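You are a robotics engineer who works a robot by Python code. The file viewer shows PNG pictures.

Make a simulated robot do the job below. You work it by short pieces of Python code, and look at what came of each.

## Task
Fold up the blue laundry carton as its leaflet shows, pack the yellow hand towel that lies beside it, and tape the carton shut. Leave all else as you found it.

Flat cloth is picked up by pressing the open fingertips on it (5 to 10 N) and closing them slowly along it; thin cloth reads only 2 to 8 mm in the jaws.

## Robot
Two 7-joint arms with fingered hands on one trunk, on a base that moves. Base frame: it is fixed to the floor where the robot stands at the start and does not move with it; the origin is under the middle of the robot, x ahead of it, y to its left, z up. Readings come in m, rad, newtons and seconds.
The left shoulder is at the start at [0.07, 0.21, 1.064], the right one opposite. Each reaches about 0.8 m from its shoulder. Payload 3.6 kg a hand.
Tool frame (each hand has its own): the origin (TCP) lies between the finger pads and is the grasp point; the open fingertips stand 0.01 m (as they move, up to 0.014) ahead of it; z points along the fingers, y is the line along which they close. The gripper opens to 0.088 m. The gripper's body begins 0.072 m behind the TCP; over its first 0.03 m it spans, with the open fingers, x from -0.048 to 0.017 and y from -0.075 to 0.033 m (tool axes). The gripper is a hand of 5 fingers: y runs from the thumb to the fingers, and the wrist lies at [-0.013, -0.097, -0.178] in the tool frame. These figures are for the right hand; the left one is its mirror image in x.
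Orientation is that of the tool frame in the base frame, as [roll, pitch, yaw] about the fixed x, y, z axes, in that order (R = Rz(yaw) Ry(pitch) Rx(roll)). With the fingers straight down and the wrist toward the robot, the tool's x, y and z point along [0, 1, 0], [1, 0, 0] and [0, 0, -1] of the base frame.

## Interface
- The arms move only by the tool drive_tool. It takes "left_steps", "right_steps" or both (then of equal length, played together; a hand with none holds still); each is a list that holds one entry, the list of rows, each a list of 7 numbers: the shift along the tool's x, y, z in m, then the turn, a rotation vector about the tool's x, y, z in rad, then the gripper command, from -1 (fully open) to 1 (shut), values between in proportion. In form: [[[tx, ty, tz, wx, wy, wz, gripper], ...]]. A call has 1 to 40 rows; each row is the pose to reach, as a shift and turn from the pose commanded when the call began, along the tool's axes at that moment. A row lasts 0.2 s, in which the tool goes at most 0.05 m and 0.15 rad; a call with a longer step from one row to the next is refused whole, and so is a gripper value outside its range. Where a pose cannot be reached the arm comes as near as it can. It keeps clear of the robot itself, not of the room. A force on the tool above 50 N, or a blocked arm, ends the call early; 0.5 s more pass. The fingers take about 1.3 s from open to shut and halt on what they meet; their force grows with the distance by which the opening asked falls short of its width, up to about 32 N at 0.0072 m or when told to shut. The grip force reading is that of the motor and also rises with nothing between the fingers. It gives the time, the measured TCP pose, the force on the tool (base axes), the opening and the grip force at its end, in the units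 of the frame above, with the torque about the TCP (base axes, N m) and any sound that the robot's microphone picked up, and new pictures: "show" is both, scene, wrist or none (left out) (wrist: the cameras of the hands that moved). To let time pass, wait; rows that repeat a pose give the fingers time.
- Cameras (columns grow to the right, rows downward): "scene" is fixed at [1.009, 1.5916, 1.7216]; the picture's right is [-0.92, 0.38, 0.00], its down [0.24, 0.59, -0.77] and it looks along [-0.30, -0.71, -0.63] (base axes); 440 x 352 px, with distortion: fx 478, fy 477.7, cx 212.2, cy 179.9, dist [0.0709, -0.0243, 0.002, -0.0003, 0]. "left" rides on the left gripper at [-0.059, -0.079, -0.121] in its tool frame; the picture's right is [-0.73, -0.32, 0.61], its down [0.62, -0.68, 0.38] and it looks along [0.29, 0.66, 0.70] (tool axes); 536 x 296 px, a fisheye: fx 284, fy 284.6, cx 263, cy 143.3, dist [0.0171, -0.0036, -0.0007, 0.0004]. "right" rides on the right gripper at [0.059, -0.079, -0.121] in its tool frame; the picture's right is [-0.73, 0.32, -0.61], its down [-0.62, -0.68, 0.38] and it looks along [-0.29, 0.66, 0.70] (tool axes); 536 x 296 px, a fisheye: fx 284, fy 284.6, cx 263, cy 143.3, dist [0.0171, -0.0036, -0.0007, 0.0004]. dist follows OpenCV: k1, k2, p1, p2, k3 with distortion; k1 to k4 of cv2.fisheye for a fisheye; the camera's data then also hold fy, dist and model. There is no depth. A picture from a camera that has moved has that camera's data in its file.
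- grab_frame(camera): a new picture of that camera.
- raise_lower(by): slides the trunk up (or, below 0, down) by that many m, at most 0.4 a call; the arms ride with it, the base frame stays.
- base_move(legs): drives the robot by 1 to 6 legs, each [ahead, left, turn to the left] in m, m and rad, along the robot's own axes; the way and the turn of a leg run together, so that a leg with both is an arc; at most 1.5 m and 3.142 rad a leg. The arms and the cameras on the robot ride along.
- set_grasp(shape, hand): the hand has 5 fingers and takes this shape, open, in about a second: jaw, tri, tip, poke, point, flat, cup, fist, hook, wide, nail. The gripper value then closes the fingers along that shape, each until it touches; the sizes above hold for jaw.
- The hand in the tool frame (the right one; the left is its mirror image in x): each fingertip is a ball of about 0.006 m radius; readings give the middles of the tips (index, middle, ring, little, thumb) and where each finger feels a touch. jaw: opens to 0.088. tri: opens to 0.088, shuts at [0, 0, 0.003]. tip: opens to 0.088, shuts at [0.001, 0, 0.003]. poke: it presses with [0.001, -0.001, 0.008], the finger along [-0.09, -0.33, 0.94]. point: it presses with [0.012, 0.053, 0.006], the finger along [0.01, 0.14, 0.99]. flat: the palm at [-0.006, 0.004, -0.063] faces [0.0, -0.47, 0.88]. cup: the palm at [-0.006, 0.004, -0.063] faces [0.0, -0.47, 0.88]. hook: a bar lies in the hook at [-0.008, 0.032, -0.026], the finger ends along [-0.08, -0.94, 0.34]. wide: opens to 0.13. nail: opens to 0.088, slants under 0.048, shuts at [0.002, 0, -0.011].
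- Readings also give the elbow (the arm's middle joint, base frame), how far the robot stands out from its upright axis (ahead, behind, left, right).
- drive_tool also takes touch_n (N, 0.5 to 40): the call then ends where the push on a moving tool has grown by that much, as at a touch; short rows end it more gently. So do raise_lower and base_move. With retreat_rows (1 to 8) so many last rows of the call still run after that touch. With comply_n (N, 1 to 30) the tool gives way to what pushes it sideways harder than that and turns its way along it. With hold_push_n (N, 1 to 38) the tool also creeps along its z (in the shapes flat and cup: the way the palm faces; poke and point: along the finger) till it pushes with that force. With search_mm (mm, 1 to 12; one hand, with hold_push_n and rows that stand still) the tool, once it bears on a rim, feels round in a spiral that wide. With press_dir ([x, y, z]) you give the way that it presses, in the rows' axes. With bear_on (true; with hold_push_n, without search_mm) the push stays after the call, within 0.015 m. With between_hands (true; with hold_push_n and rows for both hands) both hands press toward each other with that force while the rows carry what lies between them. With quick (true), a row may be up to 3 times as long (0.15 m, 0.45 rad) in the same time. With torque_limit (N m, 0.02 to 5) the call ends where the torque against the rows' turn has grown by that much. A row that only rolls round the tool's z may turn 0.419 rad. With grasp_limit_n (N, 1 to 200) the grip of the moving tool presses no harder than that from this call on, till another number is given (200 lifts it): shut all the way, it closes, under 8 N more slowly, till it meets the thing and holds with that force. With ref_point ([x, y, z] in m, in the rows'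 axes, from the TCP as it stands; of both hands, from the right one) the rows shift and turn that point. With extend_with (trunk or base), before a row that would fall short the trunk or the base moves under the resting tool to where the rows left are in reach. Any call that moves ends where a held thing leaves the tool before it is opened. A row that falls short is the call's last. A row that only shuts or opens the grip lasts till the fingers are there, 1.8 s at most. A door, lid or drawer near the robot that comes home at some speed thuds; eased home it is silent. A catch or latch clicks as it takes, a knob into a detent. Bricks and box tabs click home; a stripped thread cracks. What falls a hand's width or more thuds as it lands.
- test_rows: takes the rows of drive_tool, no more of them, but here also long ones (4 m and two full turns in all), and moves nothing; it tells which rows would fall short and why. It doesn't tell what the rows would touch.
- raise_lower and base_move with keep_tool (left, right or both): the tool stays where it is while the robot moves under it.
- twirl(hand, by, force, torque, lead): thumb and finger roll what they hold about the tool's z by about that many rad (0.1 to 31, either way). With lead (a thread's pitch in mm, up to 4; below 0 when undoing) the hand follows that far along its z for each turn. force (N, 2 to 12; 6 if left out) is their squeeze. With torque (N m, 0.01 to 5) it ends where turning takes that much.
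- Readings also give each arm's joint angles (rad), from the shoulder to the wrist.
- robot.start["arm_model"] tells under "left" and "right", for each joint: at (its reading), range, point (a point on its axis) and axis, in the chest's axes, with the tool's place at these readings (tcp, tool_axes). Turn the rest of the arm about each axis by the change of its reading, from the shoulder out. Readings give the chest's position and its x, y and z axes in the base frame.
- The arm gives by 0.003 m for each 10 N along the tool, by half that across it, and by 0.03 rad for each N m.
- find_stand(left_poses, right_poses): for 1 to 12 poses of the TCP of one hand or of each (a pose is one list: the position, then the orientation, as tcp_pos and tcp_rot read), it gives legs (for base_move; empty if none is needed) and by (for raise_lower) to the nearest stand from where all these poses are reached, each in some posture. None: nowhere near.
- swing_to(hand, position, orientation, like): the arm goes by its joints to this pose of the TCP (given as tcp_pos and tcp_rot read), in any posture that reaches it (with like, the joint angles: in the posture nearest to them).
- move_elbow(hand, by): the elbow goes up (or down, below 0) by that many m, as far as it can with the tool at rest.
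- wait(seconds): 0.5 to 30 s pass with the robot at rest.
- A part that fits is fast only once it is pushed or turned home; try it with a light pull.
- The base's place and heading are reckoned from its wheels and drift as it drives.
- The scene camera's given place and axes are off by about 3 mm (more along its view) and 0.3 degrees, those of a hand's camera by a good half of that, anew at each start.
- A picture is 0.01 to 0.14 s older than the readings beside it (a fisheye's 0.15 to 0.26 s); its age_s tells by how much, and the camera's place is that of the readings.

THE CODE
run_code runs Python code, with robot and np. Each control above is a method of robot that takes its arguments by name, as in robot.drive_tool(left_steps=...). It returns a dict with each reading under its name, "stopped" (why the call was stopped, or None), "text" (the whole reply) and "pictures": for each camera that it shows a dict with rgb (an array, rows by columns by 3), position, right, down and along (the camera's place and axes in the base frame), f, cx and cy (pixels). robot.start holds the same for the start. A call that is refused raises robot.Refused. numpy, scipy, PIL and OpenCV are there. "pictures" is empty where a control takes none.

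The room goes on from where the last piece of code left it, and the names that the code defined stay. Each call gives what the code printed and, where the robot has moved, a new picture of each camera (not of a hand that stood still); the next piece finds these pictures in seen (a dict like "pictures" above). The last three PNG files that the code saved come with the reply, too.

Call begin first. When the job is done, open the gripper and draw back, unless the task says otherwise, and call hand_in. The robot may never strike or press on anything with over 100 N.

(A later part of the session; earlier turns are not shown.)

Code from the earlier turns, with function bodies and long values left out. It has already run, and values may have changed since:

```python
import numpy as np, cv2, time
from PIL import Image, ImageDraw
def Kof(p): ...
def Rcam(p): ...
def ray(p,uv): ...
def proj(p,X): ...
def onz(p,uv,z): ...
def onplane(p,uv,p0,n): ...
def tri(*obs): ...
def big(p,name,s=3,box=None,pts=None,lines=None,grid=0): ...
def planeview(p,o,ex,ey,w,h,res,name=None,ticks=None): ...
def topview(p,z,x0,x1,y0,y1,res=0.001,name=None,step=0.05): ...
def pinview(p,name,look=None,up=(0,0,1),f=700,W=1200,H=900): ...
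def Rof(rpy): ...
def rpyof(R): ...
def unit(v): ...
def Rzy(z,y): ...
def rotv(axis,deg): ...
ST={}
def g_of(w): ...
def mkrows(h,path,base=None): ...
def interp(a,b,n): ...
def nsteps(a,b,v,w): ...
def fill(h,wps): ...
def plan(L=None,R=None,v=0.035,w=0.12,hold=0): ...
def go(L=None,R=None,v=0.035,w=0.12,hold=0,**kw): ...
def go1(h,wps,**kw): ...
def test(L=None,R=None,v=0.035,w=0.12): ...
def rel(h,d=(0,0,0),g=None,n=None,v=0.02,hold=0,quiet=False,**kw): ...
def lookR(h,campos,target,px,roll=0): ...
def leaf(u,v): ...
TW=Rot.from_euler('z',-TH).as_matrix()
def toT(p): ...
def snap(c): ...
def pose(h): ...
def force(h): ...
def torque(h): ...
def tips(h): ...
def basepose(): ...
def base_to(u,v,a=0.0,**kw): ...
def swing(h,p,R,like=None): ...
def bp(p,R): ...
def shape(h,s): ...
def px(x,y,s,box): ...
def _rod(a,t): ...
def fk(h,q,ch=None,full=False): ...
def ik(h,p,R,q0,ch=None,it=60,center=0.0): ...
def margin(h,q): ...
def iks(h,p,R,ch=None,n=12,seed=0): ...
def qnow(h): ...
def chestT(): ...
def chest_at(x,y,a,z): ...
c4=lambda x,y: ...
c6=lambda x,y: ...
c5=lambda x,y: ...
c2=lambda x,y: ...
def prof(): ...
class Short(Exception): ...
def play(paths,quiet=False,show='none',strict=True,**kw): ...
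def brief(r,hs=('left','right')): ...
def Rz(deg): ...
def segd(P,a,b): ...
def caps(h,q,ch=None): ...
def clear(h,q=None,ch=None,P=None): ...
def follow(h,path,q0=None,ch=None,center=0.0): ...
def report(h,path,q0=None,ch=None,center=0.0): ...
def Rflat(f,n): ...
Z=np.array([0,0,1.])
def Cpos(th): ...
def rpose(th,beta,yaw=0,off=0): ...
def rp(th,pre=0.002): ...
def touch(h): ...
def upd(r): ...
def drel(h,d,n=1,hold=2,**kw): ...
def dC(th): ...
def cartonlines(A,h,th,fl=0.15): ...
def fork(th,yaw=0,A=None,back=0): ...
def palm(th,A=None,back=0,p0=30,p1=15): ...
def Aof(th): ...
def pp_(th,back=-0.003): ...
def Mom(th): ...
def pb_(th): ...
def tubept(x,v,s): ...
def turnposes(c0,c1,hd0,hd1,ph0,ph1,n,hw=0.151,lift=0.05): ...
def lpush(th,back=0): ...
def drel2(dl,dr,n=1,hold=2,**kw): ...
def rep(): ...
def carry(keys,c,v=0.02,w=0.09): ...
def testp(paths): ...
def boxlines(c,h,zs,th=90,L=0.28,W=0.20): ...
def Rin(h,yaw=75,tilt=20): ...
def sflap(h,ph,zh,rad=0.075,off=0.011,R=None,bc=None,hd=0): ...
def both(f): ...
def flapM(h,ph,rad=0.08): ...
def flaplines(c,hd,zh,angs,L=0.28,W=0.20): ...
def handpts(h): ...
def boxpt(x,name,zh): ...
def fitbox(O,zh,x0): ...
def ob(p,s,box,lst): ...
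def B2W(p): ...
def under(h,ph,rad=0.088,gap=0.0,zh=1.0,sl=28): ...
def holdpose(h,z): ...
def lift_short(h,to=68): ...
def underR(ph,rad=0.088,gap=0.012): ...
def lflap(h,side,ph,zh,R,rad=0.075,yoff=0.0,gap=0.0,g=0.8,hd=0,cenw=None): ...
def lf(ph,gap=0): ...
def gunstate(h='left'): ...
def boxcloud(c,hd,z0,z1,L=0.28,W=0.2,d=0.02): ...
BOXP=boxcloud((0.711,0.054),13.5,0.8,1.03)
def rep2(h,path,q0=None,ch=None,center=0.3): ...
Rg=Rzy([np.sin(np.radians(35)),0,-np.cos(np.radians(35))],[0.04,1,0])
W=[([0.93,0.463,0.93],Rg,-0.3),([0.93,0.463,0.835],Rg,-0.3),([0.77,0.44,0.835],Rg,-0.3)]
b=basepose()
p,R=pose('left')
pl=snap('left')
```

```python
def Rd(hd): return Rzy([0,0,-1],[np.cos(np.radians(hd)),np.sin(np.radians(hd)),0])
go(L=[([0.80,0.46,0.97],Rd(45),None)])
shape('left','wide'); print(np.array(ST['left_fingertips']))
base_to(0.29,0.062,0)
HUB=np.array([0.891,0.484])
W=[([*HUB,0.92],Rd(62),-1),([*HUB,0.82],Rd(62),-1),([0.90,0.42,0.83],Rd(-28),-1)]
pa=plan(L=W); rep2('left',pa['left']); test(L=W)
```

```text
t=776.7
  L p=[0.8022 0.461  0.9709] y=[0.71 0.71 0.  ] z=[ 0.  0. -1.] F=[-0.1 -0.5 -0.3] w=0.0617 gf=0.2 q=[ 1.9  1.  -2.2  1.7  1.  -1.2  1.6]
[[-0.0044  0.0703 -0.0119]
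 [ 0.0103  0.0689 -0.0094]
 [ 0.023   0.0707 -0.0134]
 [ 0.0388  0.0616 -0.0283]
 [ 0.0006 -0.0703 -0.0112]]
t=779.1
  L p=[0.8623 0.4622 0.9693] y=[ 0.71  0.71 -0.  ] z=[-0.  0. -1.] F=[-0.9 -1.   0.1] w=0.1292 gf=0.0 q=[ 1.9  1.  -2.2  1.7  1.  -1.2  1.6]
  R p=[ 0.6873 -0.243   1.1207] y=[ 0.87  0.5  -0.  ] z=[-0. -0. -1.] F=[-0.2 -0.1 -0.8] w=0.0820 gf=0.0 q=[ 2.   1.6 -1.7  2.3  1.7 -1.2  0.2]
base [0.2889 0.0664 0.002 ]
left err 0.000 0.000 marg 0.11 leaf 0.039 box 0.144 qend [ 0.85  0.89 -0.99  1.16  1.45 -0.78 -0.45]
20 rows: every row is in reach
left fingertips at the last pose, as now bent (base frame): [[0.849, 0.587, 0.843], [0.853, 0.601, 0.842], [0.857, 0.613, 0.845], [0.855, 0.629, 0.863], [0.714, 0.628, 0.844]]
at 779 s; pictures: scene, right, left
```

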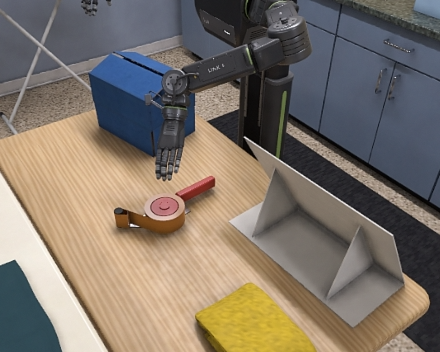

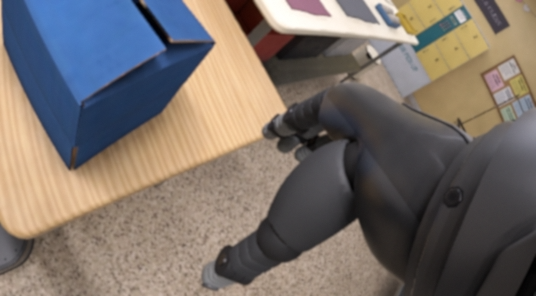

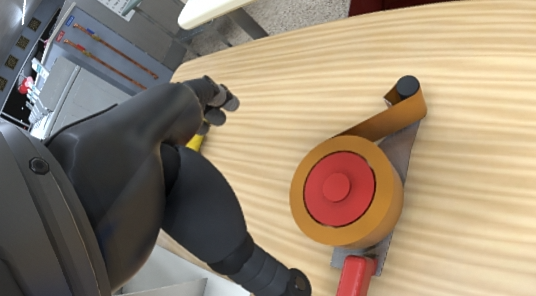

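```python
pl=snap('left'); hb=onz(pl,(337,187),0.860); ro=onz(pl,(407,86),0.856); print(hb,ro)
R=Rd(66); c=np.array([hb[0],hb[1],0])-R@[0.005,0,0]
go(L=[(c+[0,0,0.88],R,-1)])
go(L=[(c+[0,0,0.812],R,-1)],v=0.008,touch_n=4)
print(touch('left')); print(tips('left'))
pl=snap('left'); big(pl,'a.png',2); ps=snap('scene'); big(ps,'b.png',6,box=(100,140,240,250))
```

```text
[0.8957 0.4804 0.86  ] [1.002 0.429 0.856]
t=780.5
  L p=[0.8972 0.476  0.8826] y=[0.4  0.91 0.  ] z=[ 0.  0. -1.] F=[ 0.2 -0.  -0.1] w=0.1292 gf=0.1 q=[ 1.6  0.8 -2.1  1.2  1.1 -1.2  1.9]
t=783.4
  L p=[0.9015 0.4785 0.835 ] y=[0.41 0.91 0.  ] z=[ 0.  0. -1.] F=[-0.4 -0.1 -0.2] w=0.1292 gf=0.0 q=[ 1.5  0.7 -2.1  1.1  1.  -1.1  1.9]
  stopped in row 8 (left hand): the force on the tool changed by as much as was asked; the commanded pose now lies on the row's line, as far along as the tool got
[]
[[0.934  0.541  0.8472]
 [0.9204 0.5478 0.8467]
 [0.9091 0.5526 0.8493]
 [0.8929 0.5525 0.8669]
 [0.8723 0.4137 0.8471]]
at 783 s; pictures: scene, left, a.png, b.png
```

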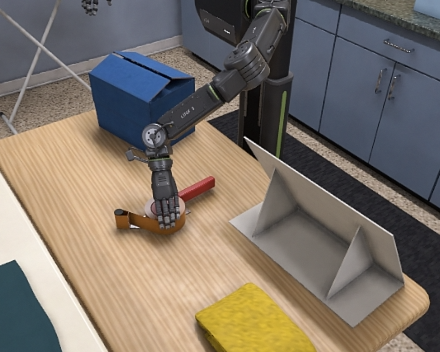

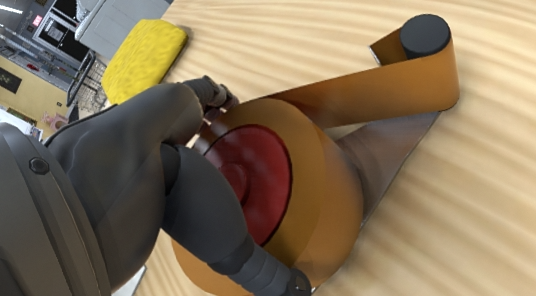

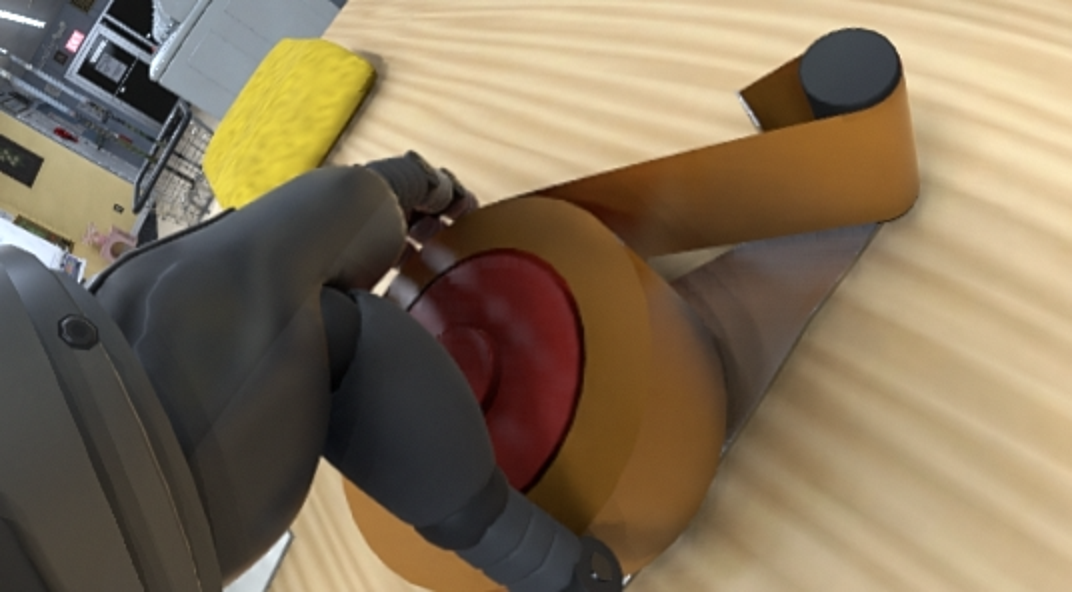

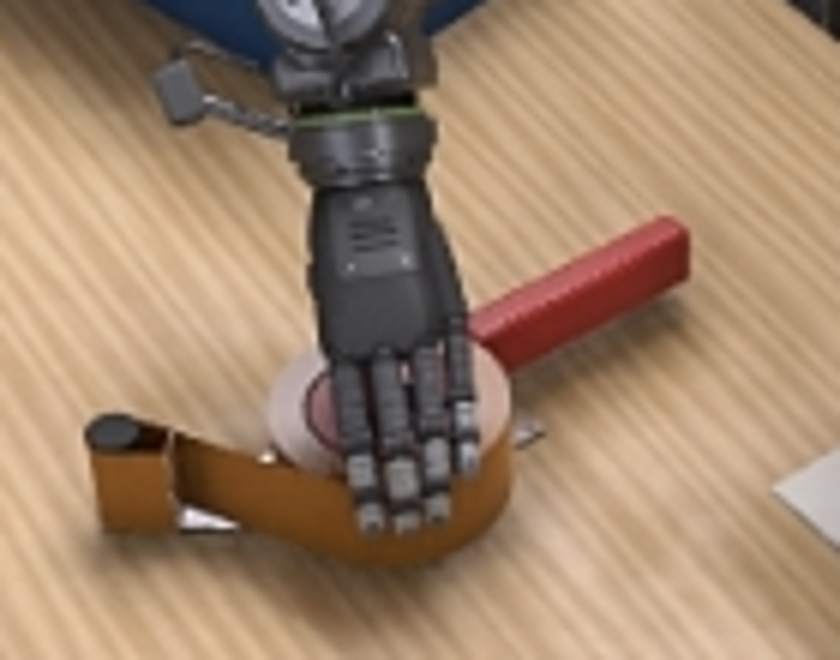

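```python
rel('left',g=1,hold=3); print(touch('left')); print(tips('left')); print(np.array(ST['left_fingertips'])); print(torque('left'))
pl=snap('left'); big(pl,'a.png',2); ps=snap('scene'); big(ps,'b.png',6,box=(100,140,240,250))
```

```text
t=785.4
  L p=[0.901  0.4811 0.8379] y=[0.41 0.91 0.01] z=[ 0.01  0.01 -1.  ] F=[0.1 1.9 8.3] w=0.1035 gf=31.6 q=[ 1.5  0.7 -2.1  1.1  1.  -1.1  1.9]
  left_mean force: [0.27, 1.41, 3.84]
  left_touch: [[-0.0051, 0.0512, -0.0153], [0.0099, 0.0523, -0.0005], [0.0234, 0.0514, -0.0065], [0.0348, 0.0468, -0.0149], [-0.0009, -0.052, -0.0159]]
  right_mean force: [-0.01, -0.09, -0.34]
[[0.926, 0.526, 0.854], [0.913, 0.533, 0.839], [0.901, 0.538, 0.845], [0.888, 0.538, 0.853], [0.88, 0.433, 0.853]]
[[0.9286 0.5286 0.8405]
 [0.9162 0.5361 0.8397]
 [0.903  0.5411 0.8408]
 [0.8875 0.54   0.8551]
 [0.8784 0.4279 0.8404]]
[[-0.0058  0.0546 -0.0021]
 [ 0.0086  0.0564 -0.0013]
 [ 0.0227  0.0556 -0.0025]
 [ 0.0363  0.0484 -0.0169]
 [-0.0012 -0.0578 -0.003 ]]
[ 0.2206 -0.112  -0.06  ]
at 785 s; pictures: scene, left, a.png, b.png
```

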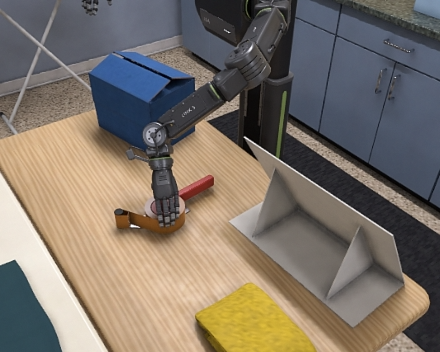

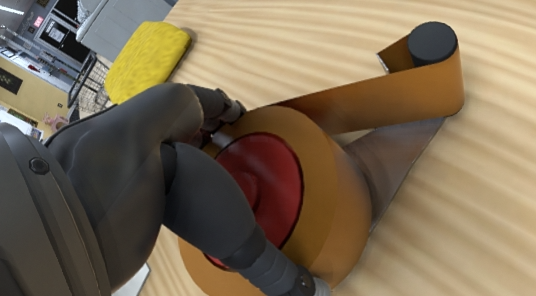

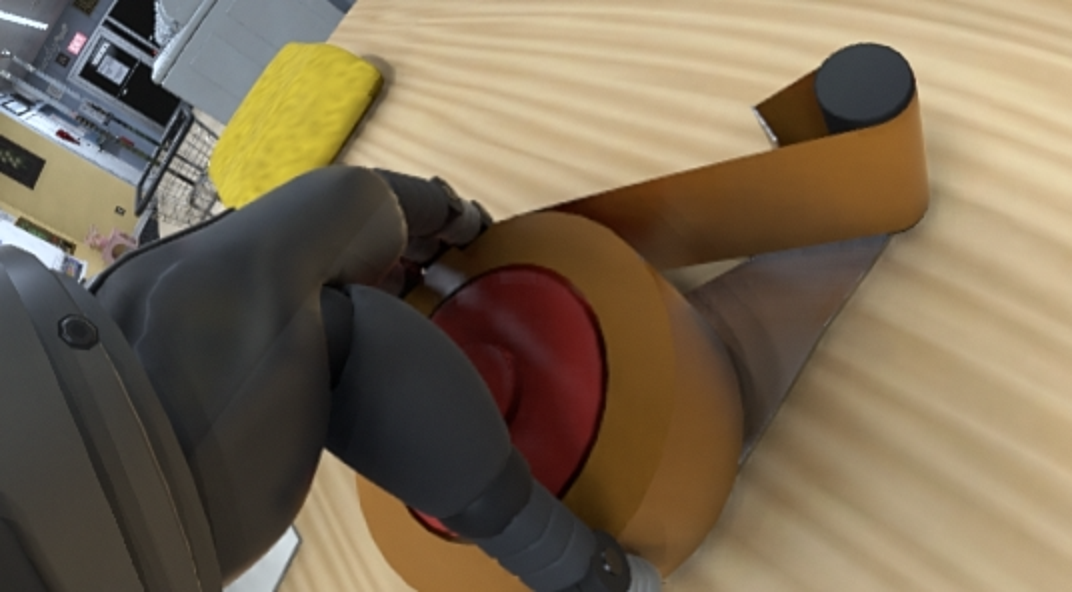

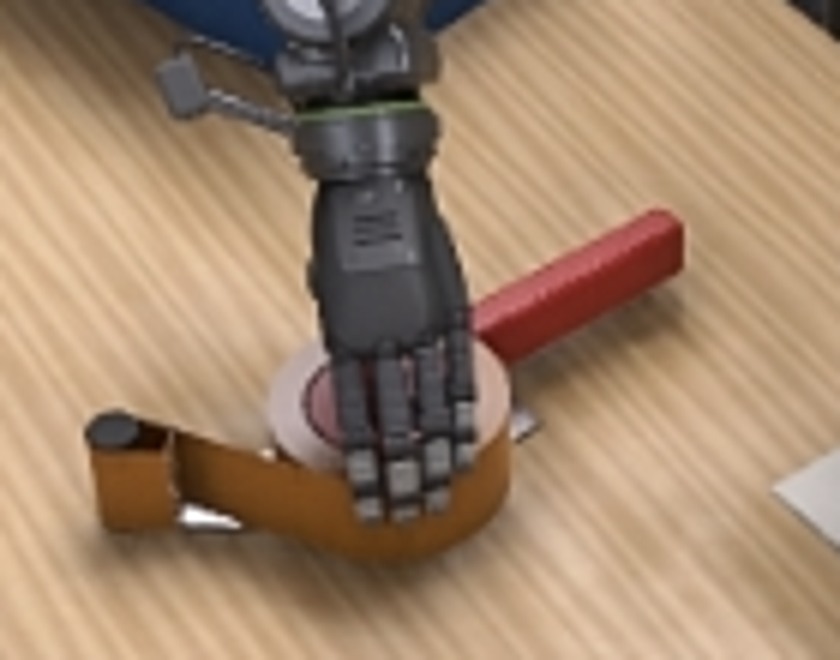

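```python
def roller_px(h):
    p=snap(h); return p
pa0=snap('left')
rel('left',(0,0,0.015),v=0.005,hold=3); print(touch('left'),torque('left'))
pa1=snap('left')
p,R=pose('left'); go(L=[(p,Rz(-25)@R,None)],w=0.06,hold=3); print(touch('left'),torque('left'))
pa2=snap('left')
Image.fromarray(np.vstack([pa0['rgb'],pa1['rgb'],pa2['rgb']])).save('a.png'); ps=snap('scene'); big(ps,'b.png',6,box=(100,140,240,250))
```

```text
t=787.1
  L p=[0.9014 0.4798 0.8503] y=[0.41 0.91 0.  ] z=[ 0. -0. -1.] F=[ 0.5 -0.2 -5.2] w=0.1014 gf=32.0 q=[ 1.5  0.7 -2.1  1.2  1.  -1.1  1.9]
  left_mean force: [0.23, -0.25, -3.92]
  left_touch: [[-0.0049, 0.0493, -0.0131], [0.0095, 0.0513, 0.0013], [0.0224, 0.0503, -0.005], -, [-0.0008, -0.0537, -0.0157]]
  right_mean force: [-0.04, -0.02, 0.09]
[[0.926, 0.523, 0.863], [0.914, 0.53, 0.849], [0.901, 0.535, 0.855], None, [0.88, 0.43, 0.866]] [-0.0036 -0.0607 -0.01  ]
t=789.4
  L p=[0.8998 0.4796 0.849 ] y=[ 0.75  0.66 -0.  ] z=[ 0. -0. -1.] F=[ 0.   0.5 -4.4] w=0.1009 gf=31.5 q=[ 1.5  0.9 -2.1  1.3  0.9 -0.8  1.6]
  left_mean force: [0.35, -0.18, -4.1]
  left_touch: [[-0.0039, 0.0484, -0.0124], [0.0089, 0.0502, 0.0003], [0.0231, 0.0492, -0.005], -, [-0.0011, -0.0538, -0.0164]]
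  right_mean force: [-0.1, -0.14, 0.13]
[[0.939, 0.509, 0.861], [0.932, 0.519, 0.849], [0.922, 0.529, 0.854], None, [0.86, 0.443, 0.865]] [ 0.0114 -0.0847  0.02  ]
at 789 s; pictures: scene, left, a.png, b.png
```

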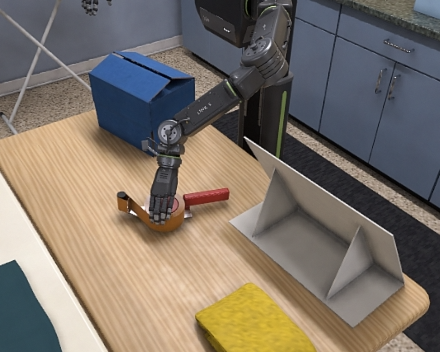

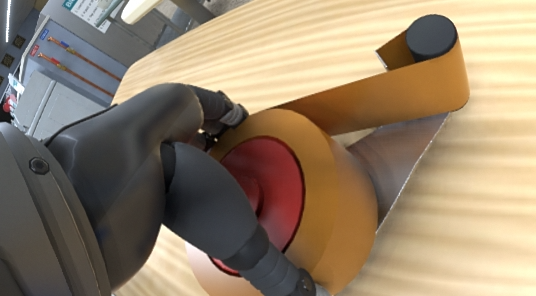

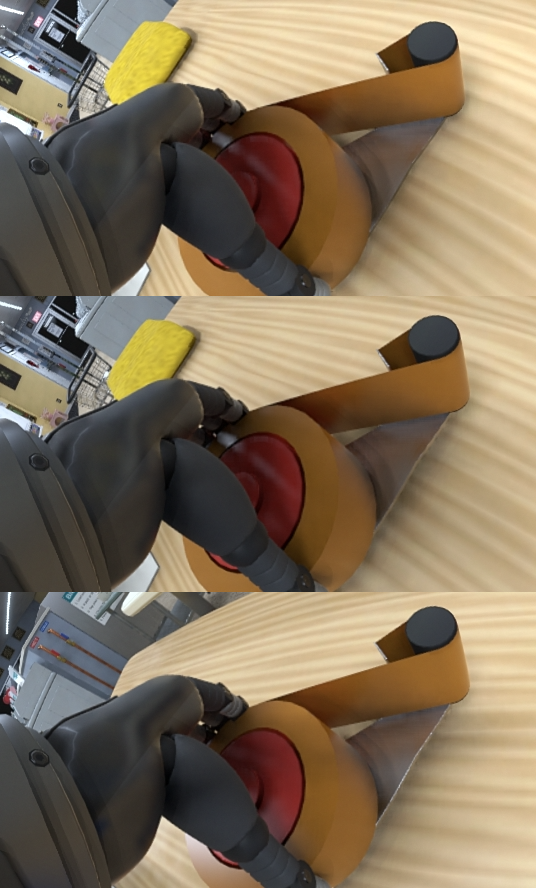

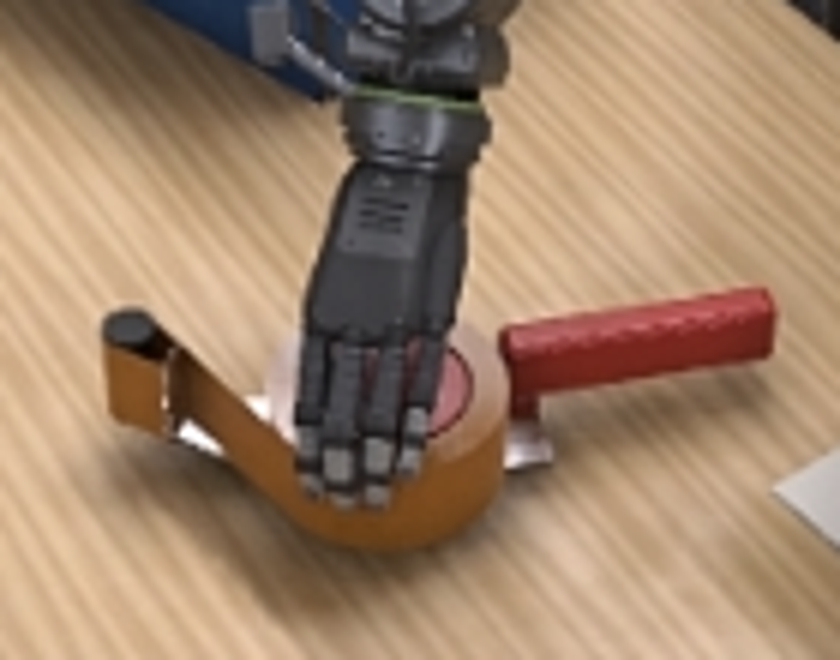

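```python
rel('left',(0,0,-0.02),v=0.004,touch_n=10,hold=0)
upd(robot.wait(seconds=0.6)); print(force('left'),torque('left'))
pa0=snap('left')
p,R=pose('left')
for k in range(3):
    r=upd(robot.drive_tool(left_steps=[[[0,0,0,0,0,0.04,1],[0,0,0,0,0,0.08,1],[0,0,0,0,0,0.08,1],[0,0,0,0,0,0.08,1]]],show='none'))
    print(force('left').round(1),torque('left').round(2),np.degrees(np.arctan2(*pose('left')[1][1::-1,1])).round(1))
pa1=snap('left')
Image.fromarray(np.vstack([pa0['rgb'],pa1['rgb']])).save('a.png')
```

```text
t=791.1
  L p=[0.9005 0.4789 0.8405] y=[ 0.75  0.66 -0.  ] z=[ 0. -0. -1.] F=[0.1 1.  0.1] w=0.1009 gf=32.0 q=[ 1.5  0.9 -2.1  1.3  0.9 -0.8  1.6]
  left_touch: [[-0.0051, 0.0494, -0.0122], [0.0089, 0.0494, 0.0009], [0.0227, 0.0497, -0.0058], -, [-0.0014, -0.0546, -0.0159]]
  stopped in row 5 (left hand): the force on the tool changed by as much as was asked; the commanded pose now lies on the row's line, as far along as the tool got
[ 0.3734  0.7352 -1.5   ] [ 0.0459 -0.1131 -0.05  ]
[-0.3 -0.3 -0.9] [ 0.08 -0.08  0.  ] 36.5
[-0.5 -0.7 -1.2] [ 0.04 -0.1   0.02] 31.9
[ 0.1 -0.   0.1] [ 0.03 -0.11  0.01] 27.2
at 795 s; pictures: scene, left, a.png
```

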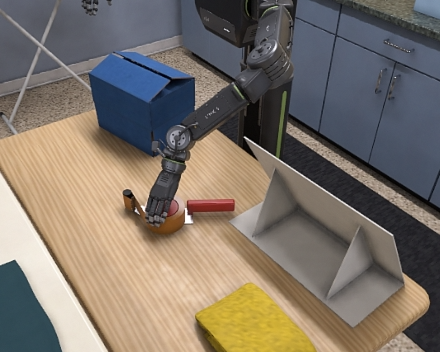

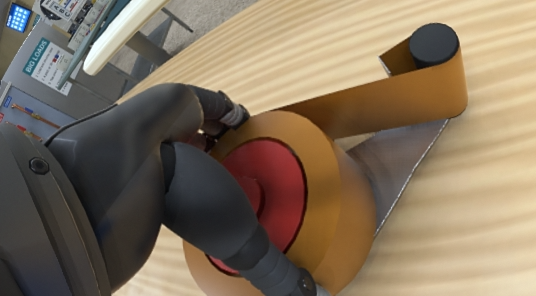

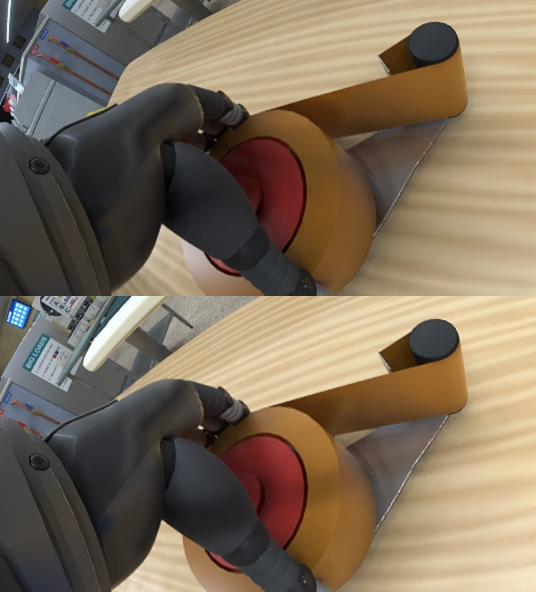

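```python
r=upd(robot.drive_tool(left_steps=[[[0,0,0,0,0,0,1]]*6+[[0,0,0,0,0,0.03*i,1] for i in range(1,6)]],hold_push_n=15,show='none'))
brief(r,('left',)); print(torque('left').round(2))
pa2=snap('left')
Image.fromarray(np.vstack([pa1['rgb'],pa2['rgb']])).save('a.png')
```

```text
t=797.3
  L p=[0.9027 0.4794 0.8407] y=[0.95 0.32 0.01] z=[ 0.01  0.   -1.  ] F=[-1.7  1.3 10.7] w=0.0994 gf=31.9 q=[ 1.5  0.9 -2.1  1.3  1.  -0.5  1.2]
  left_touch: [[-0.0053, 0.0472, -0.0127], [0.0091, 0.0493, 0.0017], [0.0227, 0.0496, -0.0047], -, [-0.0011, -0.0538, -0.0155]]
[ 0.08 -0.27  0.17]
at 797 s; pictures: scene, left, a.png
```

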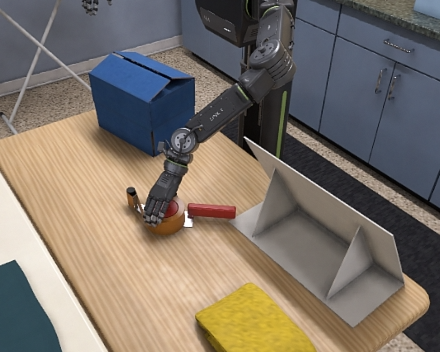

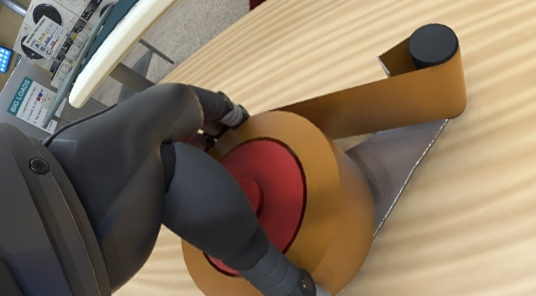

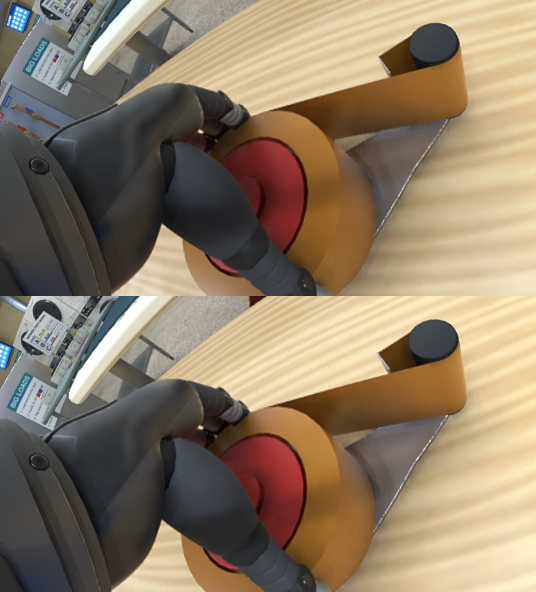

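```python
upd(robot.wait(seconds=0.5)); pl=snap('left'); PLG=pl; POSEG=pose('left'); print(POSEG[0],POSEG[1].round(3),force('left'))
topview(pl,0.856,0.82,1.02,0.33,0.55,0.00025,'a.png',step=0.02); big(pl,'b.png',4,box=(170,10,490,296),grid=20)
```

```text
[0.9028 0.4794 0.8407] [[-0.323  0.946  0.013]
 [ 0.946  0.323  0.001]
 [-0.003  0.013 -1.   ]] [-1.3753  2.0587 10.3   ]
at 798 s; pictures: scene, a.png, b.png
```

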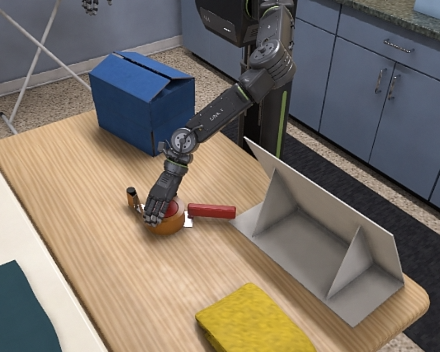

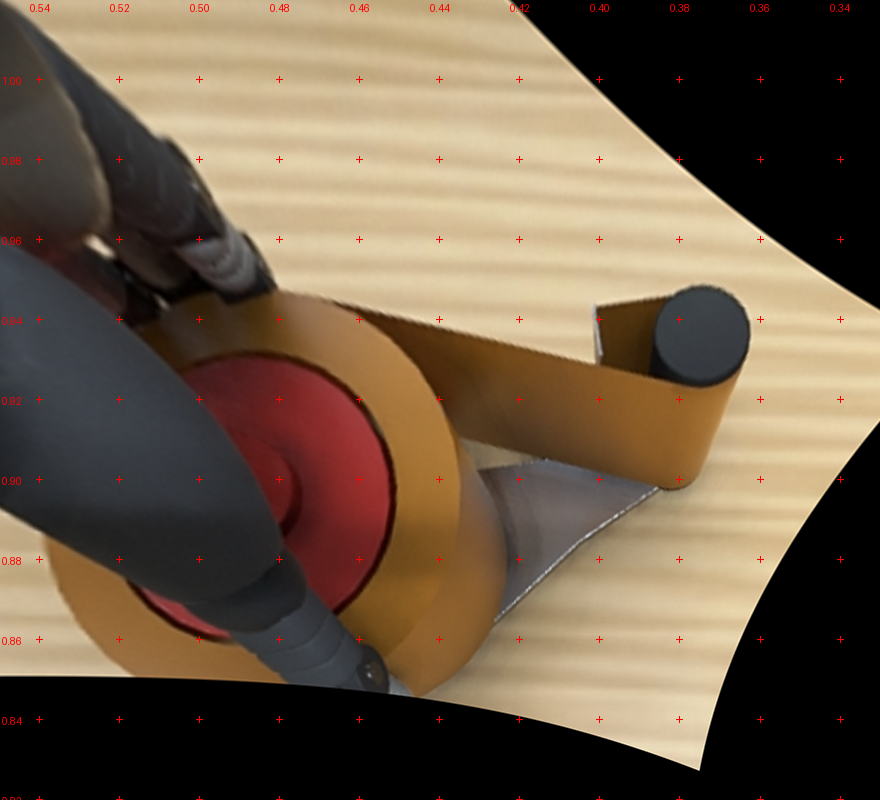

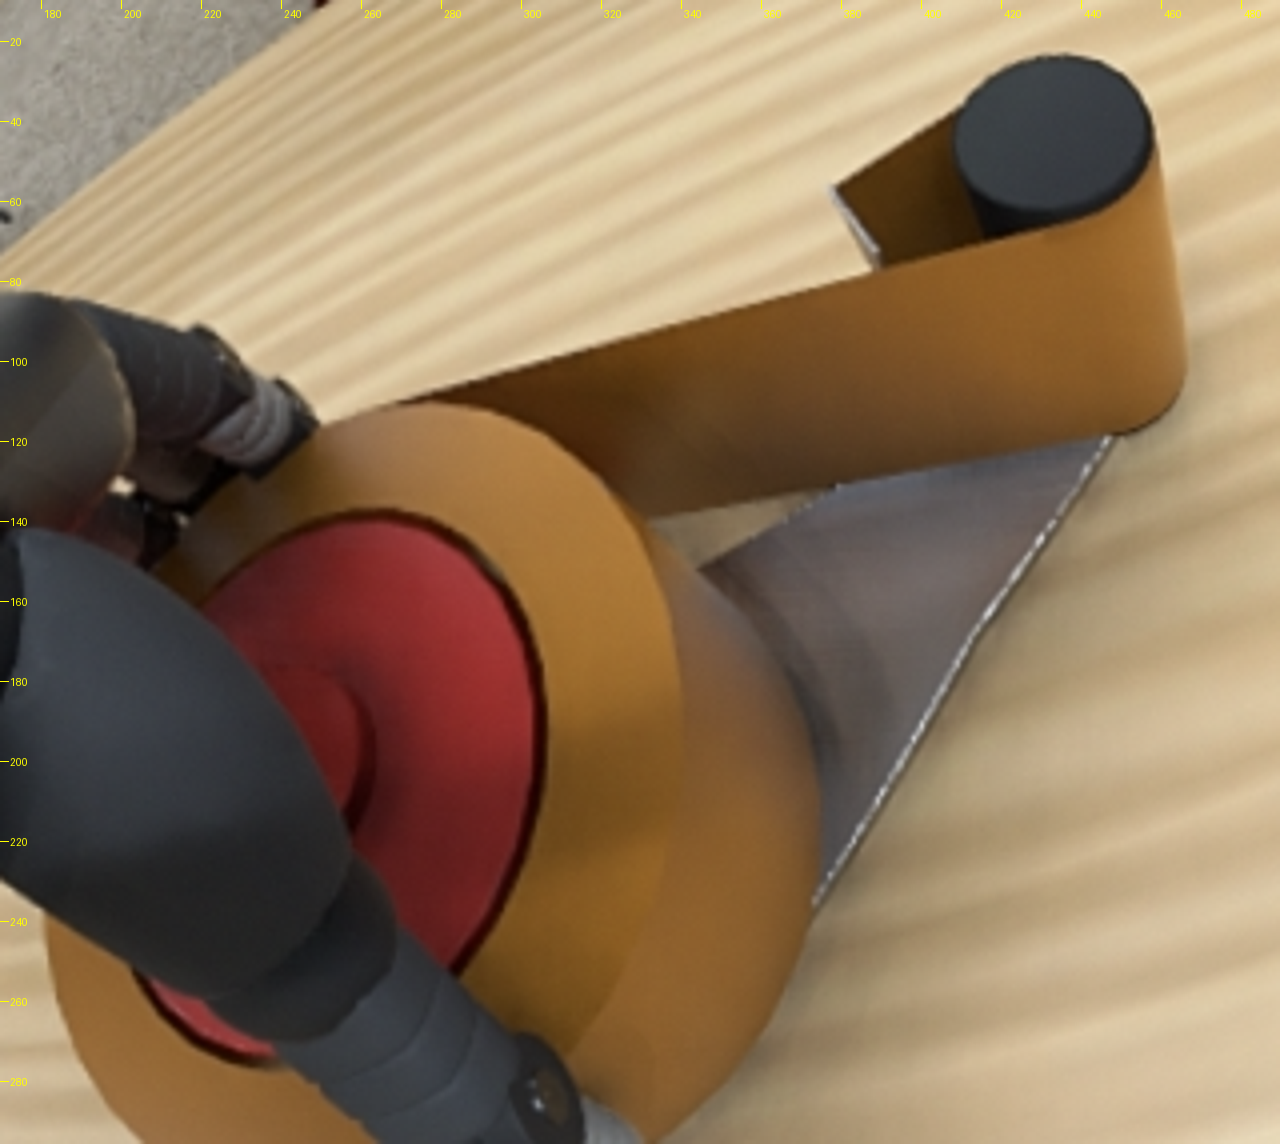

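```python
def set_gun(roller,g1hd,ps):
    global GP,GRm
    p,R=ps; GP=R.T@(np.array(roller)-p); GRm=R.T@Rz(g1hd)
set_gun([0.9362,0.3745,0.8305],-40.9,POSEG); print(GP,GRm.round(3))
def gunpose(h='left'):
    p,R=pose(h); return p+R@GP,R@GRm
def tool_for(ro,Rg): R=Rg@GRm.T; return np.array(ro)-R@GP,R
def gunR(psi,al):
    t=np.array([np.cos(np.radians(psi)),np.sin(np.radians(psi)),0]); a=np.radians(al)
    g1=-(np.cos(a)*t+np.sin(a)*Z); g2=-np.sin(a)*t+np.cos(a)*Z
    return np.array([g1,g2,np.cross(g1,g2)]).T
# gun points relative to roller centre
GPT=np.array([[-0.161-d,0.032,0] for d in np.linspace(0,0.128,8)]+[[-0.105+0.053*np.cos(a),0.059+0.053*np.sin(a),z] for a in np.linspace(0,6.28,13)[:-1] for z in(-0.03,0.025)]+[[x,y,-0.03] for x,y in[(0,-0.01),(0,0.02),(-0.06,0),(-0.12,0.005),(-0.18,0.01),(-0.18,0.055)]]+[[0,0,0.025]])
def gunpts(ro,Rg): return np.array(ro)+GPT@Rg.T
p,R=pose('left'); go(L=[(p+[0,0,0.03],None,None),(p+[0.0,-0.07,0.05],None,None)],v=0.015)
KEYS=[(-0.175,-0.055,92),(-0.153,-0.055,92),(-0.153,0,92),(-0.14,0.012,90),(-0.09,0.012,88),(0,0.012,65),(0.14,0.012,38),(0.153,0,32),(0.153,-0.055,32),(0.153,-0.055,62)]
def runposes(c,psi,zt,keys=KEYS):
    t=np.array([np.cos(np.radians(psi)),np.sin(np.radians(psi)),0])
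    return [tool_for(np.array([c[0],c[1],zt])+s*t+dz*Z,gunR(psi,al)) for s,dz,al in keys]
def capd(A,B):
    out=1e9
    for a,b,r in A:
        P=np.linspace(a,b,10)
        for a2,b2,r2 in B: out=min(out,segd(P,a2,b2)-r-r2)
    return out
t0=time.time()
for psi in (45,60,75,90):
  for cx,cy in [(0.45,0.0),(0.52,0.0),(0.52,0.1),(0.52,-0.08)]:
    for cz in (1.25,):
        ch=chest_at(0,0,0,cz); P=runposes((cx,cy),psi,1.003)
        best=None
        for q0 in iks('left',*P[0],ch=ch,n=4)[:2]:
            o=follow('left',P,q0,ch,0.5); e=max(x[1] for x in o); m=min(margin('left',x[0]) for x in o)
            if best is None or (round(e,3),-m)<best[0]: best=((round(e,3),-m),o)
        print(psi,cx,cy,cz,None if best is None else (best[0][0],round(-best[0][1],2),best[1][0][0].round(1),best[1][-2][0].round(1)))
print(time.time()-t0)
```

```text
[-0.11   -0.0024  0.0105] [[-0.864  0.504 -0.003]
 [ 0.504  0.864  0.013]
 [ 0.009  0.009 -1.   ]]
t=800.0
  L p=[0.9021 0.41   0.885 ] y=[0.95 0.32 0.  ] z=[ 0. -0. -1.] F=[ 1.3  0.4 -3.4] w=0.0985 gf=31.8 q=[ 1.6  0.9 -2.1  1.5  0.9 -0.8  1.3]
  left_touch: [[-0.0059, 0.0486, -0.0116], [0.0092, 0.0497, 0.0018], [0.0232, 0.0504, -0.0071], -, [-0.0008, -0.0537, -0.0137]]
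45 0.45 0.0 1.25 (np.float64(0.005), 0.03, array([-0. ,  0.2, -1. ,  2.4, -2.7,  1. ,  0.9]), array([ 0.8,  0.8, -1. ,  1.2, -0.1,  1.2,  0. ]))
45 0.52 0.0 1.25 (np.float64(0.003), 0.03, array([ 0.3,  0.2, -1. ,  2.2, -2.5,  0.9,  1. ]), array([ 1. ,  0.5, -1.2,  0.7, -0. ,  1.4,  0. ]))
45 0.52 0.1 1.25 (np.float64(0.025), 0.03, array([ 0.2,  0.6, -0.8,  2.4, -2.2,  0.9,  0.8]), array([ 1. ,  0.7, -1.1,  0.8,  0. ,  1.4,  0.1]))
45 0.52 -0.08 1.25 (np.float64(0.0), 0.19, array([ 0.9,  0.1, -1.5,  2. ,  0.3, -0.7, -1.4]), array([ 1. ,  0.4, -1.1,  0.8, -0.1,  1.2, -0. ]))
60 0.45 0.0 1.25 (np.float64(0.0), 0.09, array([ 0.5,  0.1, -1.4,  2.2, -0.1, -1. , -1.4]), array([ 0.6,  1. , -1. ,  1.6,  0.3,  0.8, -0.3]))
60 0.52 0.0 1.25 (np.float64(0.0), 0.29, array([ 0.8,  0.2, -1.5,  2.1,  0.1, -0.9, -1.2]), array([ 0.7,  0.8, -1. ,  1.3,  0.1,  0.9, -0.2]))
60 0.52 0.1 1.25 (np.float64(0.0), 0.1, array([ 0.1,  0.2, -0.8,  2.3, -2.7,  1. ,  1. ]), array([ 0.7,  0.9, -0.8,  1. , -0.1,  1.2,  0. ]))
60 0.52 -0.08 1.25 (np.float64(0.0), 0.33, array([ 0.8, -0.1, -1.5,  1.8,  0. , -0.9, -1.2]), array([ 0.8,  0.7, -1.1,  1.4,  0.2,  0.7, -0.3]))
75 0.45 0.0 1.25 (np.float64(0.0), 0.05, array([ 0.4, -0.1, -1.3,  2. , -0.3, -1.1, -1.4]), array([-0. ,  1.1, -0.5,  2. ,  0.4,  0.6, -0.6]))
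75 0.52 0.0 1.25 (np.float64(0.0), 0.29, array([ 0.8, -0. , -1.4,  1.8, -0.1, -1. , -1.1]), array([ 0.3,  1. , -0.7,  1.7,  0.3,  0.6, -0.5]))
75 0.52 0.1 1.25 (np.float64(0.0), 0.19, array([ 0.7,  0.3, -1.3,  2.1, -0. , -1. , -1.2]), array([ 0.4,  1.1, -0.7,  1.5,  0.3,  0.8, -0.4]))
75 0.52 -0.08 1.25 (np.float64(0.0), 0.14, array([ 0.9, -0.3, -1.5,  1.5, -0.1, -0.9, -1. ]), array([ 0.3,  0.7, -0.6,  1.8,  0.1,  0.4, -0.4]))
90 0.45 0.0 1.25 (np.float64(0.0), 0.04, array([ 0.5, -0.2, -1.3,  1.7, -0.5, -1.2, -1.2]), array([-0.5,  0.7, -0.1,  2.2,  0.1,  0.3, -0.7]))
90 0.52 0.0 1.25 (np.float64(0.0), 0.18, array([ 0.8, -0.2, -1.4,  1.5, -0.2, -1.1, -1. ]), array([-0.2,  0.6, -0.2,  2. , -0.3,  0.3, -0.3]))
90 0.52 0.1 1.25 (np.float64(0.0), 0.15, array([ 0.6,  0.1, -1.2,  1.9, -0.2, -1.1, -1.2]), array([-0.3,  0.8,  0. ,  1.9, -0.1,  0.5, -0.3]))
90 0.52 -0.08 1.25 None
10.201608419418335
at 800 s; pictures: scene, left
```

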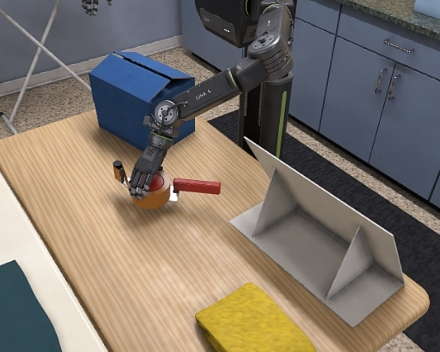

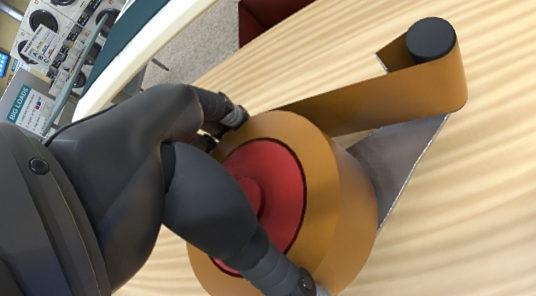

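```python
def tm(psi): 
    t=np.array([np.cos(np.radians(psi)),np.sin(np.radians(psi)),0]); return t,np.cross(t,Z)
def holdR(psi,beta,tilt=0):
    t,m=tm(psi); y=np.cos(np.radians(beta))*t-np.sin(np.radians(beta))*m
    R=Rzy(-Z,y); return rotv(y,tilt)@R
res=[]
t0=time.time()
for psi,cx,cy in [(60,0.50,-0.04),(60,0.50,-0.10),(68,0.50,-0.03),(75,0.50,0.0),(75,0.50,-0.05),(52,0.49,-0.09)]:
  for cz in (1.25,):
    ch=chest_at(0,0,0,cz); P=runposes((cx,cy),psi,1.003); t,m=tm(psi); c=np.array([cx,cy,1.003])
    qs=iks('left',*P[0],ch=ch,n=4)
    if not qs: print(psi,cx,cy,'noL'); continue
    oo=[follow('left',P,q0,ch,0.5) for q0 in qs[:2]]; o=max(oo,key=lambda o:min(margin('left',x[0]) for x in o))
    G=[gunpts(c+s*t+dz*Z,gunR(psi,al)) for s,dz,al in KEYS]
    print(psi,cx,cy,'L marg %.2f'%min(margin('left',x[0]) for x in o))
    for beta in (50,70,90):
      for s in (-0.01,):
        R=holdR(psi,beta); p=c+s*t+0.009*Z; p2=c+(s-0.02)*t+0.075*m+0.009*Z
        for q in iks('right',p,R,ch=ch,n=3)[:2]:
            C=caps('right',q,ch); d1=min(capd(C,caps('left',o[k][0],ch)) for k in range(5)); g1_=min(clear('right',q,ch,G[k]) for k in range(5))
            q2,e,a=ik('right',p2,R,q,ch,40,0.5); g2_=min(clear('right',q2,ch,G[k]) for k in range(4,10))
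            print('   beta',beta,'marg %.2f arm %.3f gun %.3f | e %.3f marg %.2f gun %.3f'%(margin('right',q),d1,g1_,e,margin('right',q2),g2_),q.round(1))
print(time.time()-t0)
```

```text
60 0.5 -0.04 L marg 0.33
   beta 50 marg 0.36 arm 0.043 gun -0.017 | e 0.000 marg 0.21 gun 0.014 [ 1.6  0.6 -1.8  1.5 -0.9  1.1  1.9]
   beta 50 marg 0.24 arm 0.043 gun -0.026 | e 0.000 marg 0.11 gun 0.014 [ 1.4  0.6 -1.6  1.5  2.  -1.2 -1.1]
   beta 70 marg 0.17 arm 0.072 gun -0.009 | e 0.000 marg 0.03 gun 0.007 [ 1.7  0.4 -1.9  1.3 -0.7  1.2  1.5]
   beta 70 marg 0.07 arm 0.059 gun -0.021 | e 0.000 marg 0.03 gun 0.007 [ 1.5  0.5 -1.7  1.3  2.2 -1.3 -1.5]
   beta 90 marg 0.03 arm 0.077 gun -0.030 | e 0.016 marg 0.03 gun -0.009 [ 1.8  0.2 -2.2  1.2  2.7 -1.4 -2. ]
   beta 90 marg 0.03 arm 0.077 gun -0.031 | e 0.015 marg 0.03 gun -0.008 [ 1.8  0.2 -2.2  1.2 -0.5  1.4  1.1]
60 0.5 -0.1 L marg 0.26
   beta 50 marg 0.30 arm 0.043 gun -0.025 | e 0.000 marg 0.14 gun 0.014 [ 1.6  0.7 -1.8  1.5 -0.9  1.1  1.8]
   beta 50 marg 0.20 arm 0.040 gun -0.038 | e 0.000 marg 0.06 gun 0.014 [ 1.5  0.7 -1.6  1.5  2.1 -1.2 -1.2]
   beta 70 marg 0.12 arm 0.065 gun -0.026 | e 0.000 marg 0.03 gun 0.007 [ 1.7  0.6 -2.   1.4 -0.7  1.3  1.4]
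   beta 70 marg 0.04 arm 0.053 gun -0.026 | e 0.001 marg 0.03 gun 0.006 [ 1.6  0.6 -1.8  1.4  2.3 -1.4 -1.6]
   beta 90 marg 0.03 arm 0.072 gun -0.044 | e 0.018 marg 0.03 gun -0.012 [ 1.9  0.3 -2.3  1.2  2.7 -1.4 -2.2]
   beta 90 marg 0.03 arm 0.072 gun -0.044 | e 0.018 marg 0.03 gun -0.012 [ 1.9  0.3 -2.3  1.2 -0.4  1.4  1. ]
68 0.5 -0.03 L marg 0.29
   beta 50 marg 0.28 arm 0.043 gun -0.028 | e 0.000 marg 0.11 gun 0.014 [ 1.6  0.5 -1.8  1.4 -0.8  1.1  1.8]
   beta 50 marg 0.18 arm 0.035 gun -0.040 | e 0.000 marg 0.03 gun 0.011 [ 1.5  0.5 -1.6  1.4  2.1 -1.2 -1.3]
   beta 70 marg 0.09 arm 0.061 gun -0.034 | e 0.007 marg 0.03 gun 0.001 [ 1.7  0.3 -2.   1.2 -0.7  1.3  1.4]
   beta 70 marg 0.03 arm 0.051 gun -0.039 | e 0.008 marg 0.03 gun -0.000 [ 1.6  0.4 -1.8  1.2  2.3 -1.4 -1.7]
75 0.5 0.0 L marg 0.22
   beta 50 marg 0.23 arm 0.043 gun -0.046 | e 0.000 marg 0.03 gun 0.000 [ 1.6  0.4 -1.9  1.3 -0.8  1.2  1.7]
   beta 50 marg 0.13 arm 0.027 gun -0.043 | e 0.000 marg 0.03 gun 0.000 [ 1.5  0.4 -1.6  1.3  2.2 -1.3 -1.4]
   beta 70 marg 0.03 arm 0.053 gun -0.040 | e 0.016 marg 0.03 gun -0.007 [ 1.7  0.2 -2.   1.1 -0.6  1.4  1.3]
   beta 70 marg 0.03 arm 0.053 gun -0.040 | e 0.018 marg 0.03 gun -0.008 [ 1.7  0.2 -2.   1.1  2.5 -1.4 -1.9]
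75 0.5 -0.05 L marg 0.23
   beta 50 marg 0.20 arm 0.043 gun -0.044 | e 0.000 marg 0.03 gun -0.004 [ 1.6  0.5 -1.9  1.4 -0.8  1.2  1.6]
   beta 50 marg 0.11 arm 0.026 gun -0.044 | e 0.000 marg 0.03 gun -0.004 [ 1.5  0.5 -1.7  1.4  2.2 -1.3 -1.4]
   beta 70 marg 0.03 arm 0.056 gun -0.046 | e 0.018 marg 0.03 gun -0.009 [ 1.7  0.3 -2.1  1.2  2.5 -1.4 -1.9]
   beta 70 marg 0.03 arm 0.056 gun -0.046 | e 0.017 marg 0.03 gun -0.009 [ 1.7  0.3 -2.1  1.2 -0.6  1.4  1.2]
52 0.49 -0.09 L marg 0.38
   beta 50 marg 0.40 arm 0.043 gun -0.009 | e 0.000 marg 0.26 gun 0.014 [ 1.6  0.8 -1.8  1.7 -1.   1.   2.1]
   beta 50 marg 0.29 arm 0.043 gun -0.012 | e 0.000 marg 0.17 gun 0.014 [ 1.4  0.8 -1.5  1.7  2.  -1.1 -1. ]
   beta 70 marg 0.22 arm 0.076 gun 0.002 | e 0.000 marg 0.07 gun 0.007 [ 1.6  0.6 -1.9  1.5 -0.8  1.2  1.6]
   beta 70 marg 0.13 arm 0.071 gun -0.007 | e 0.000 marg 0.03 gun 0.007 [ 1.5  0.6 -1.7  1.5  2.2 -1.3 -1.4]
   beta 90 marg 0.06 arm 0.077 gun 0.004 | e 0.005 marg 0.03 gun -0.001 [ 1.7  0.5 -2.   1.4 -0.7  1.4  1.3]
   beta 90 marg 0.03 arm 0.077 gun 0.002 | e 0.005 marg 0.03 gun -0.002 [ 1.7  0.5 -2.   1.4  2.4 -1.4 -1.8]
6.754894256591797
at 800 s; pictures: none, as the robot has not moved
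```

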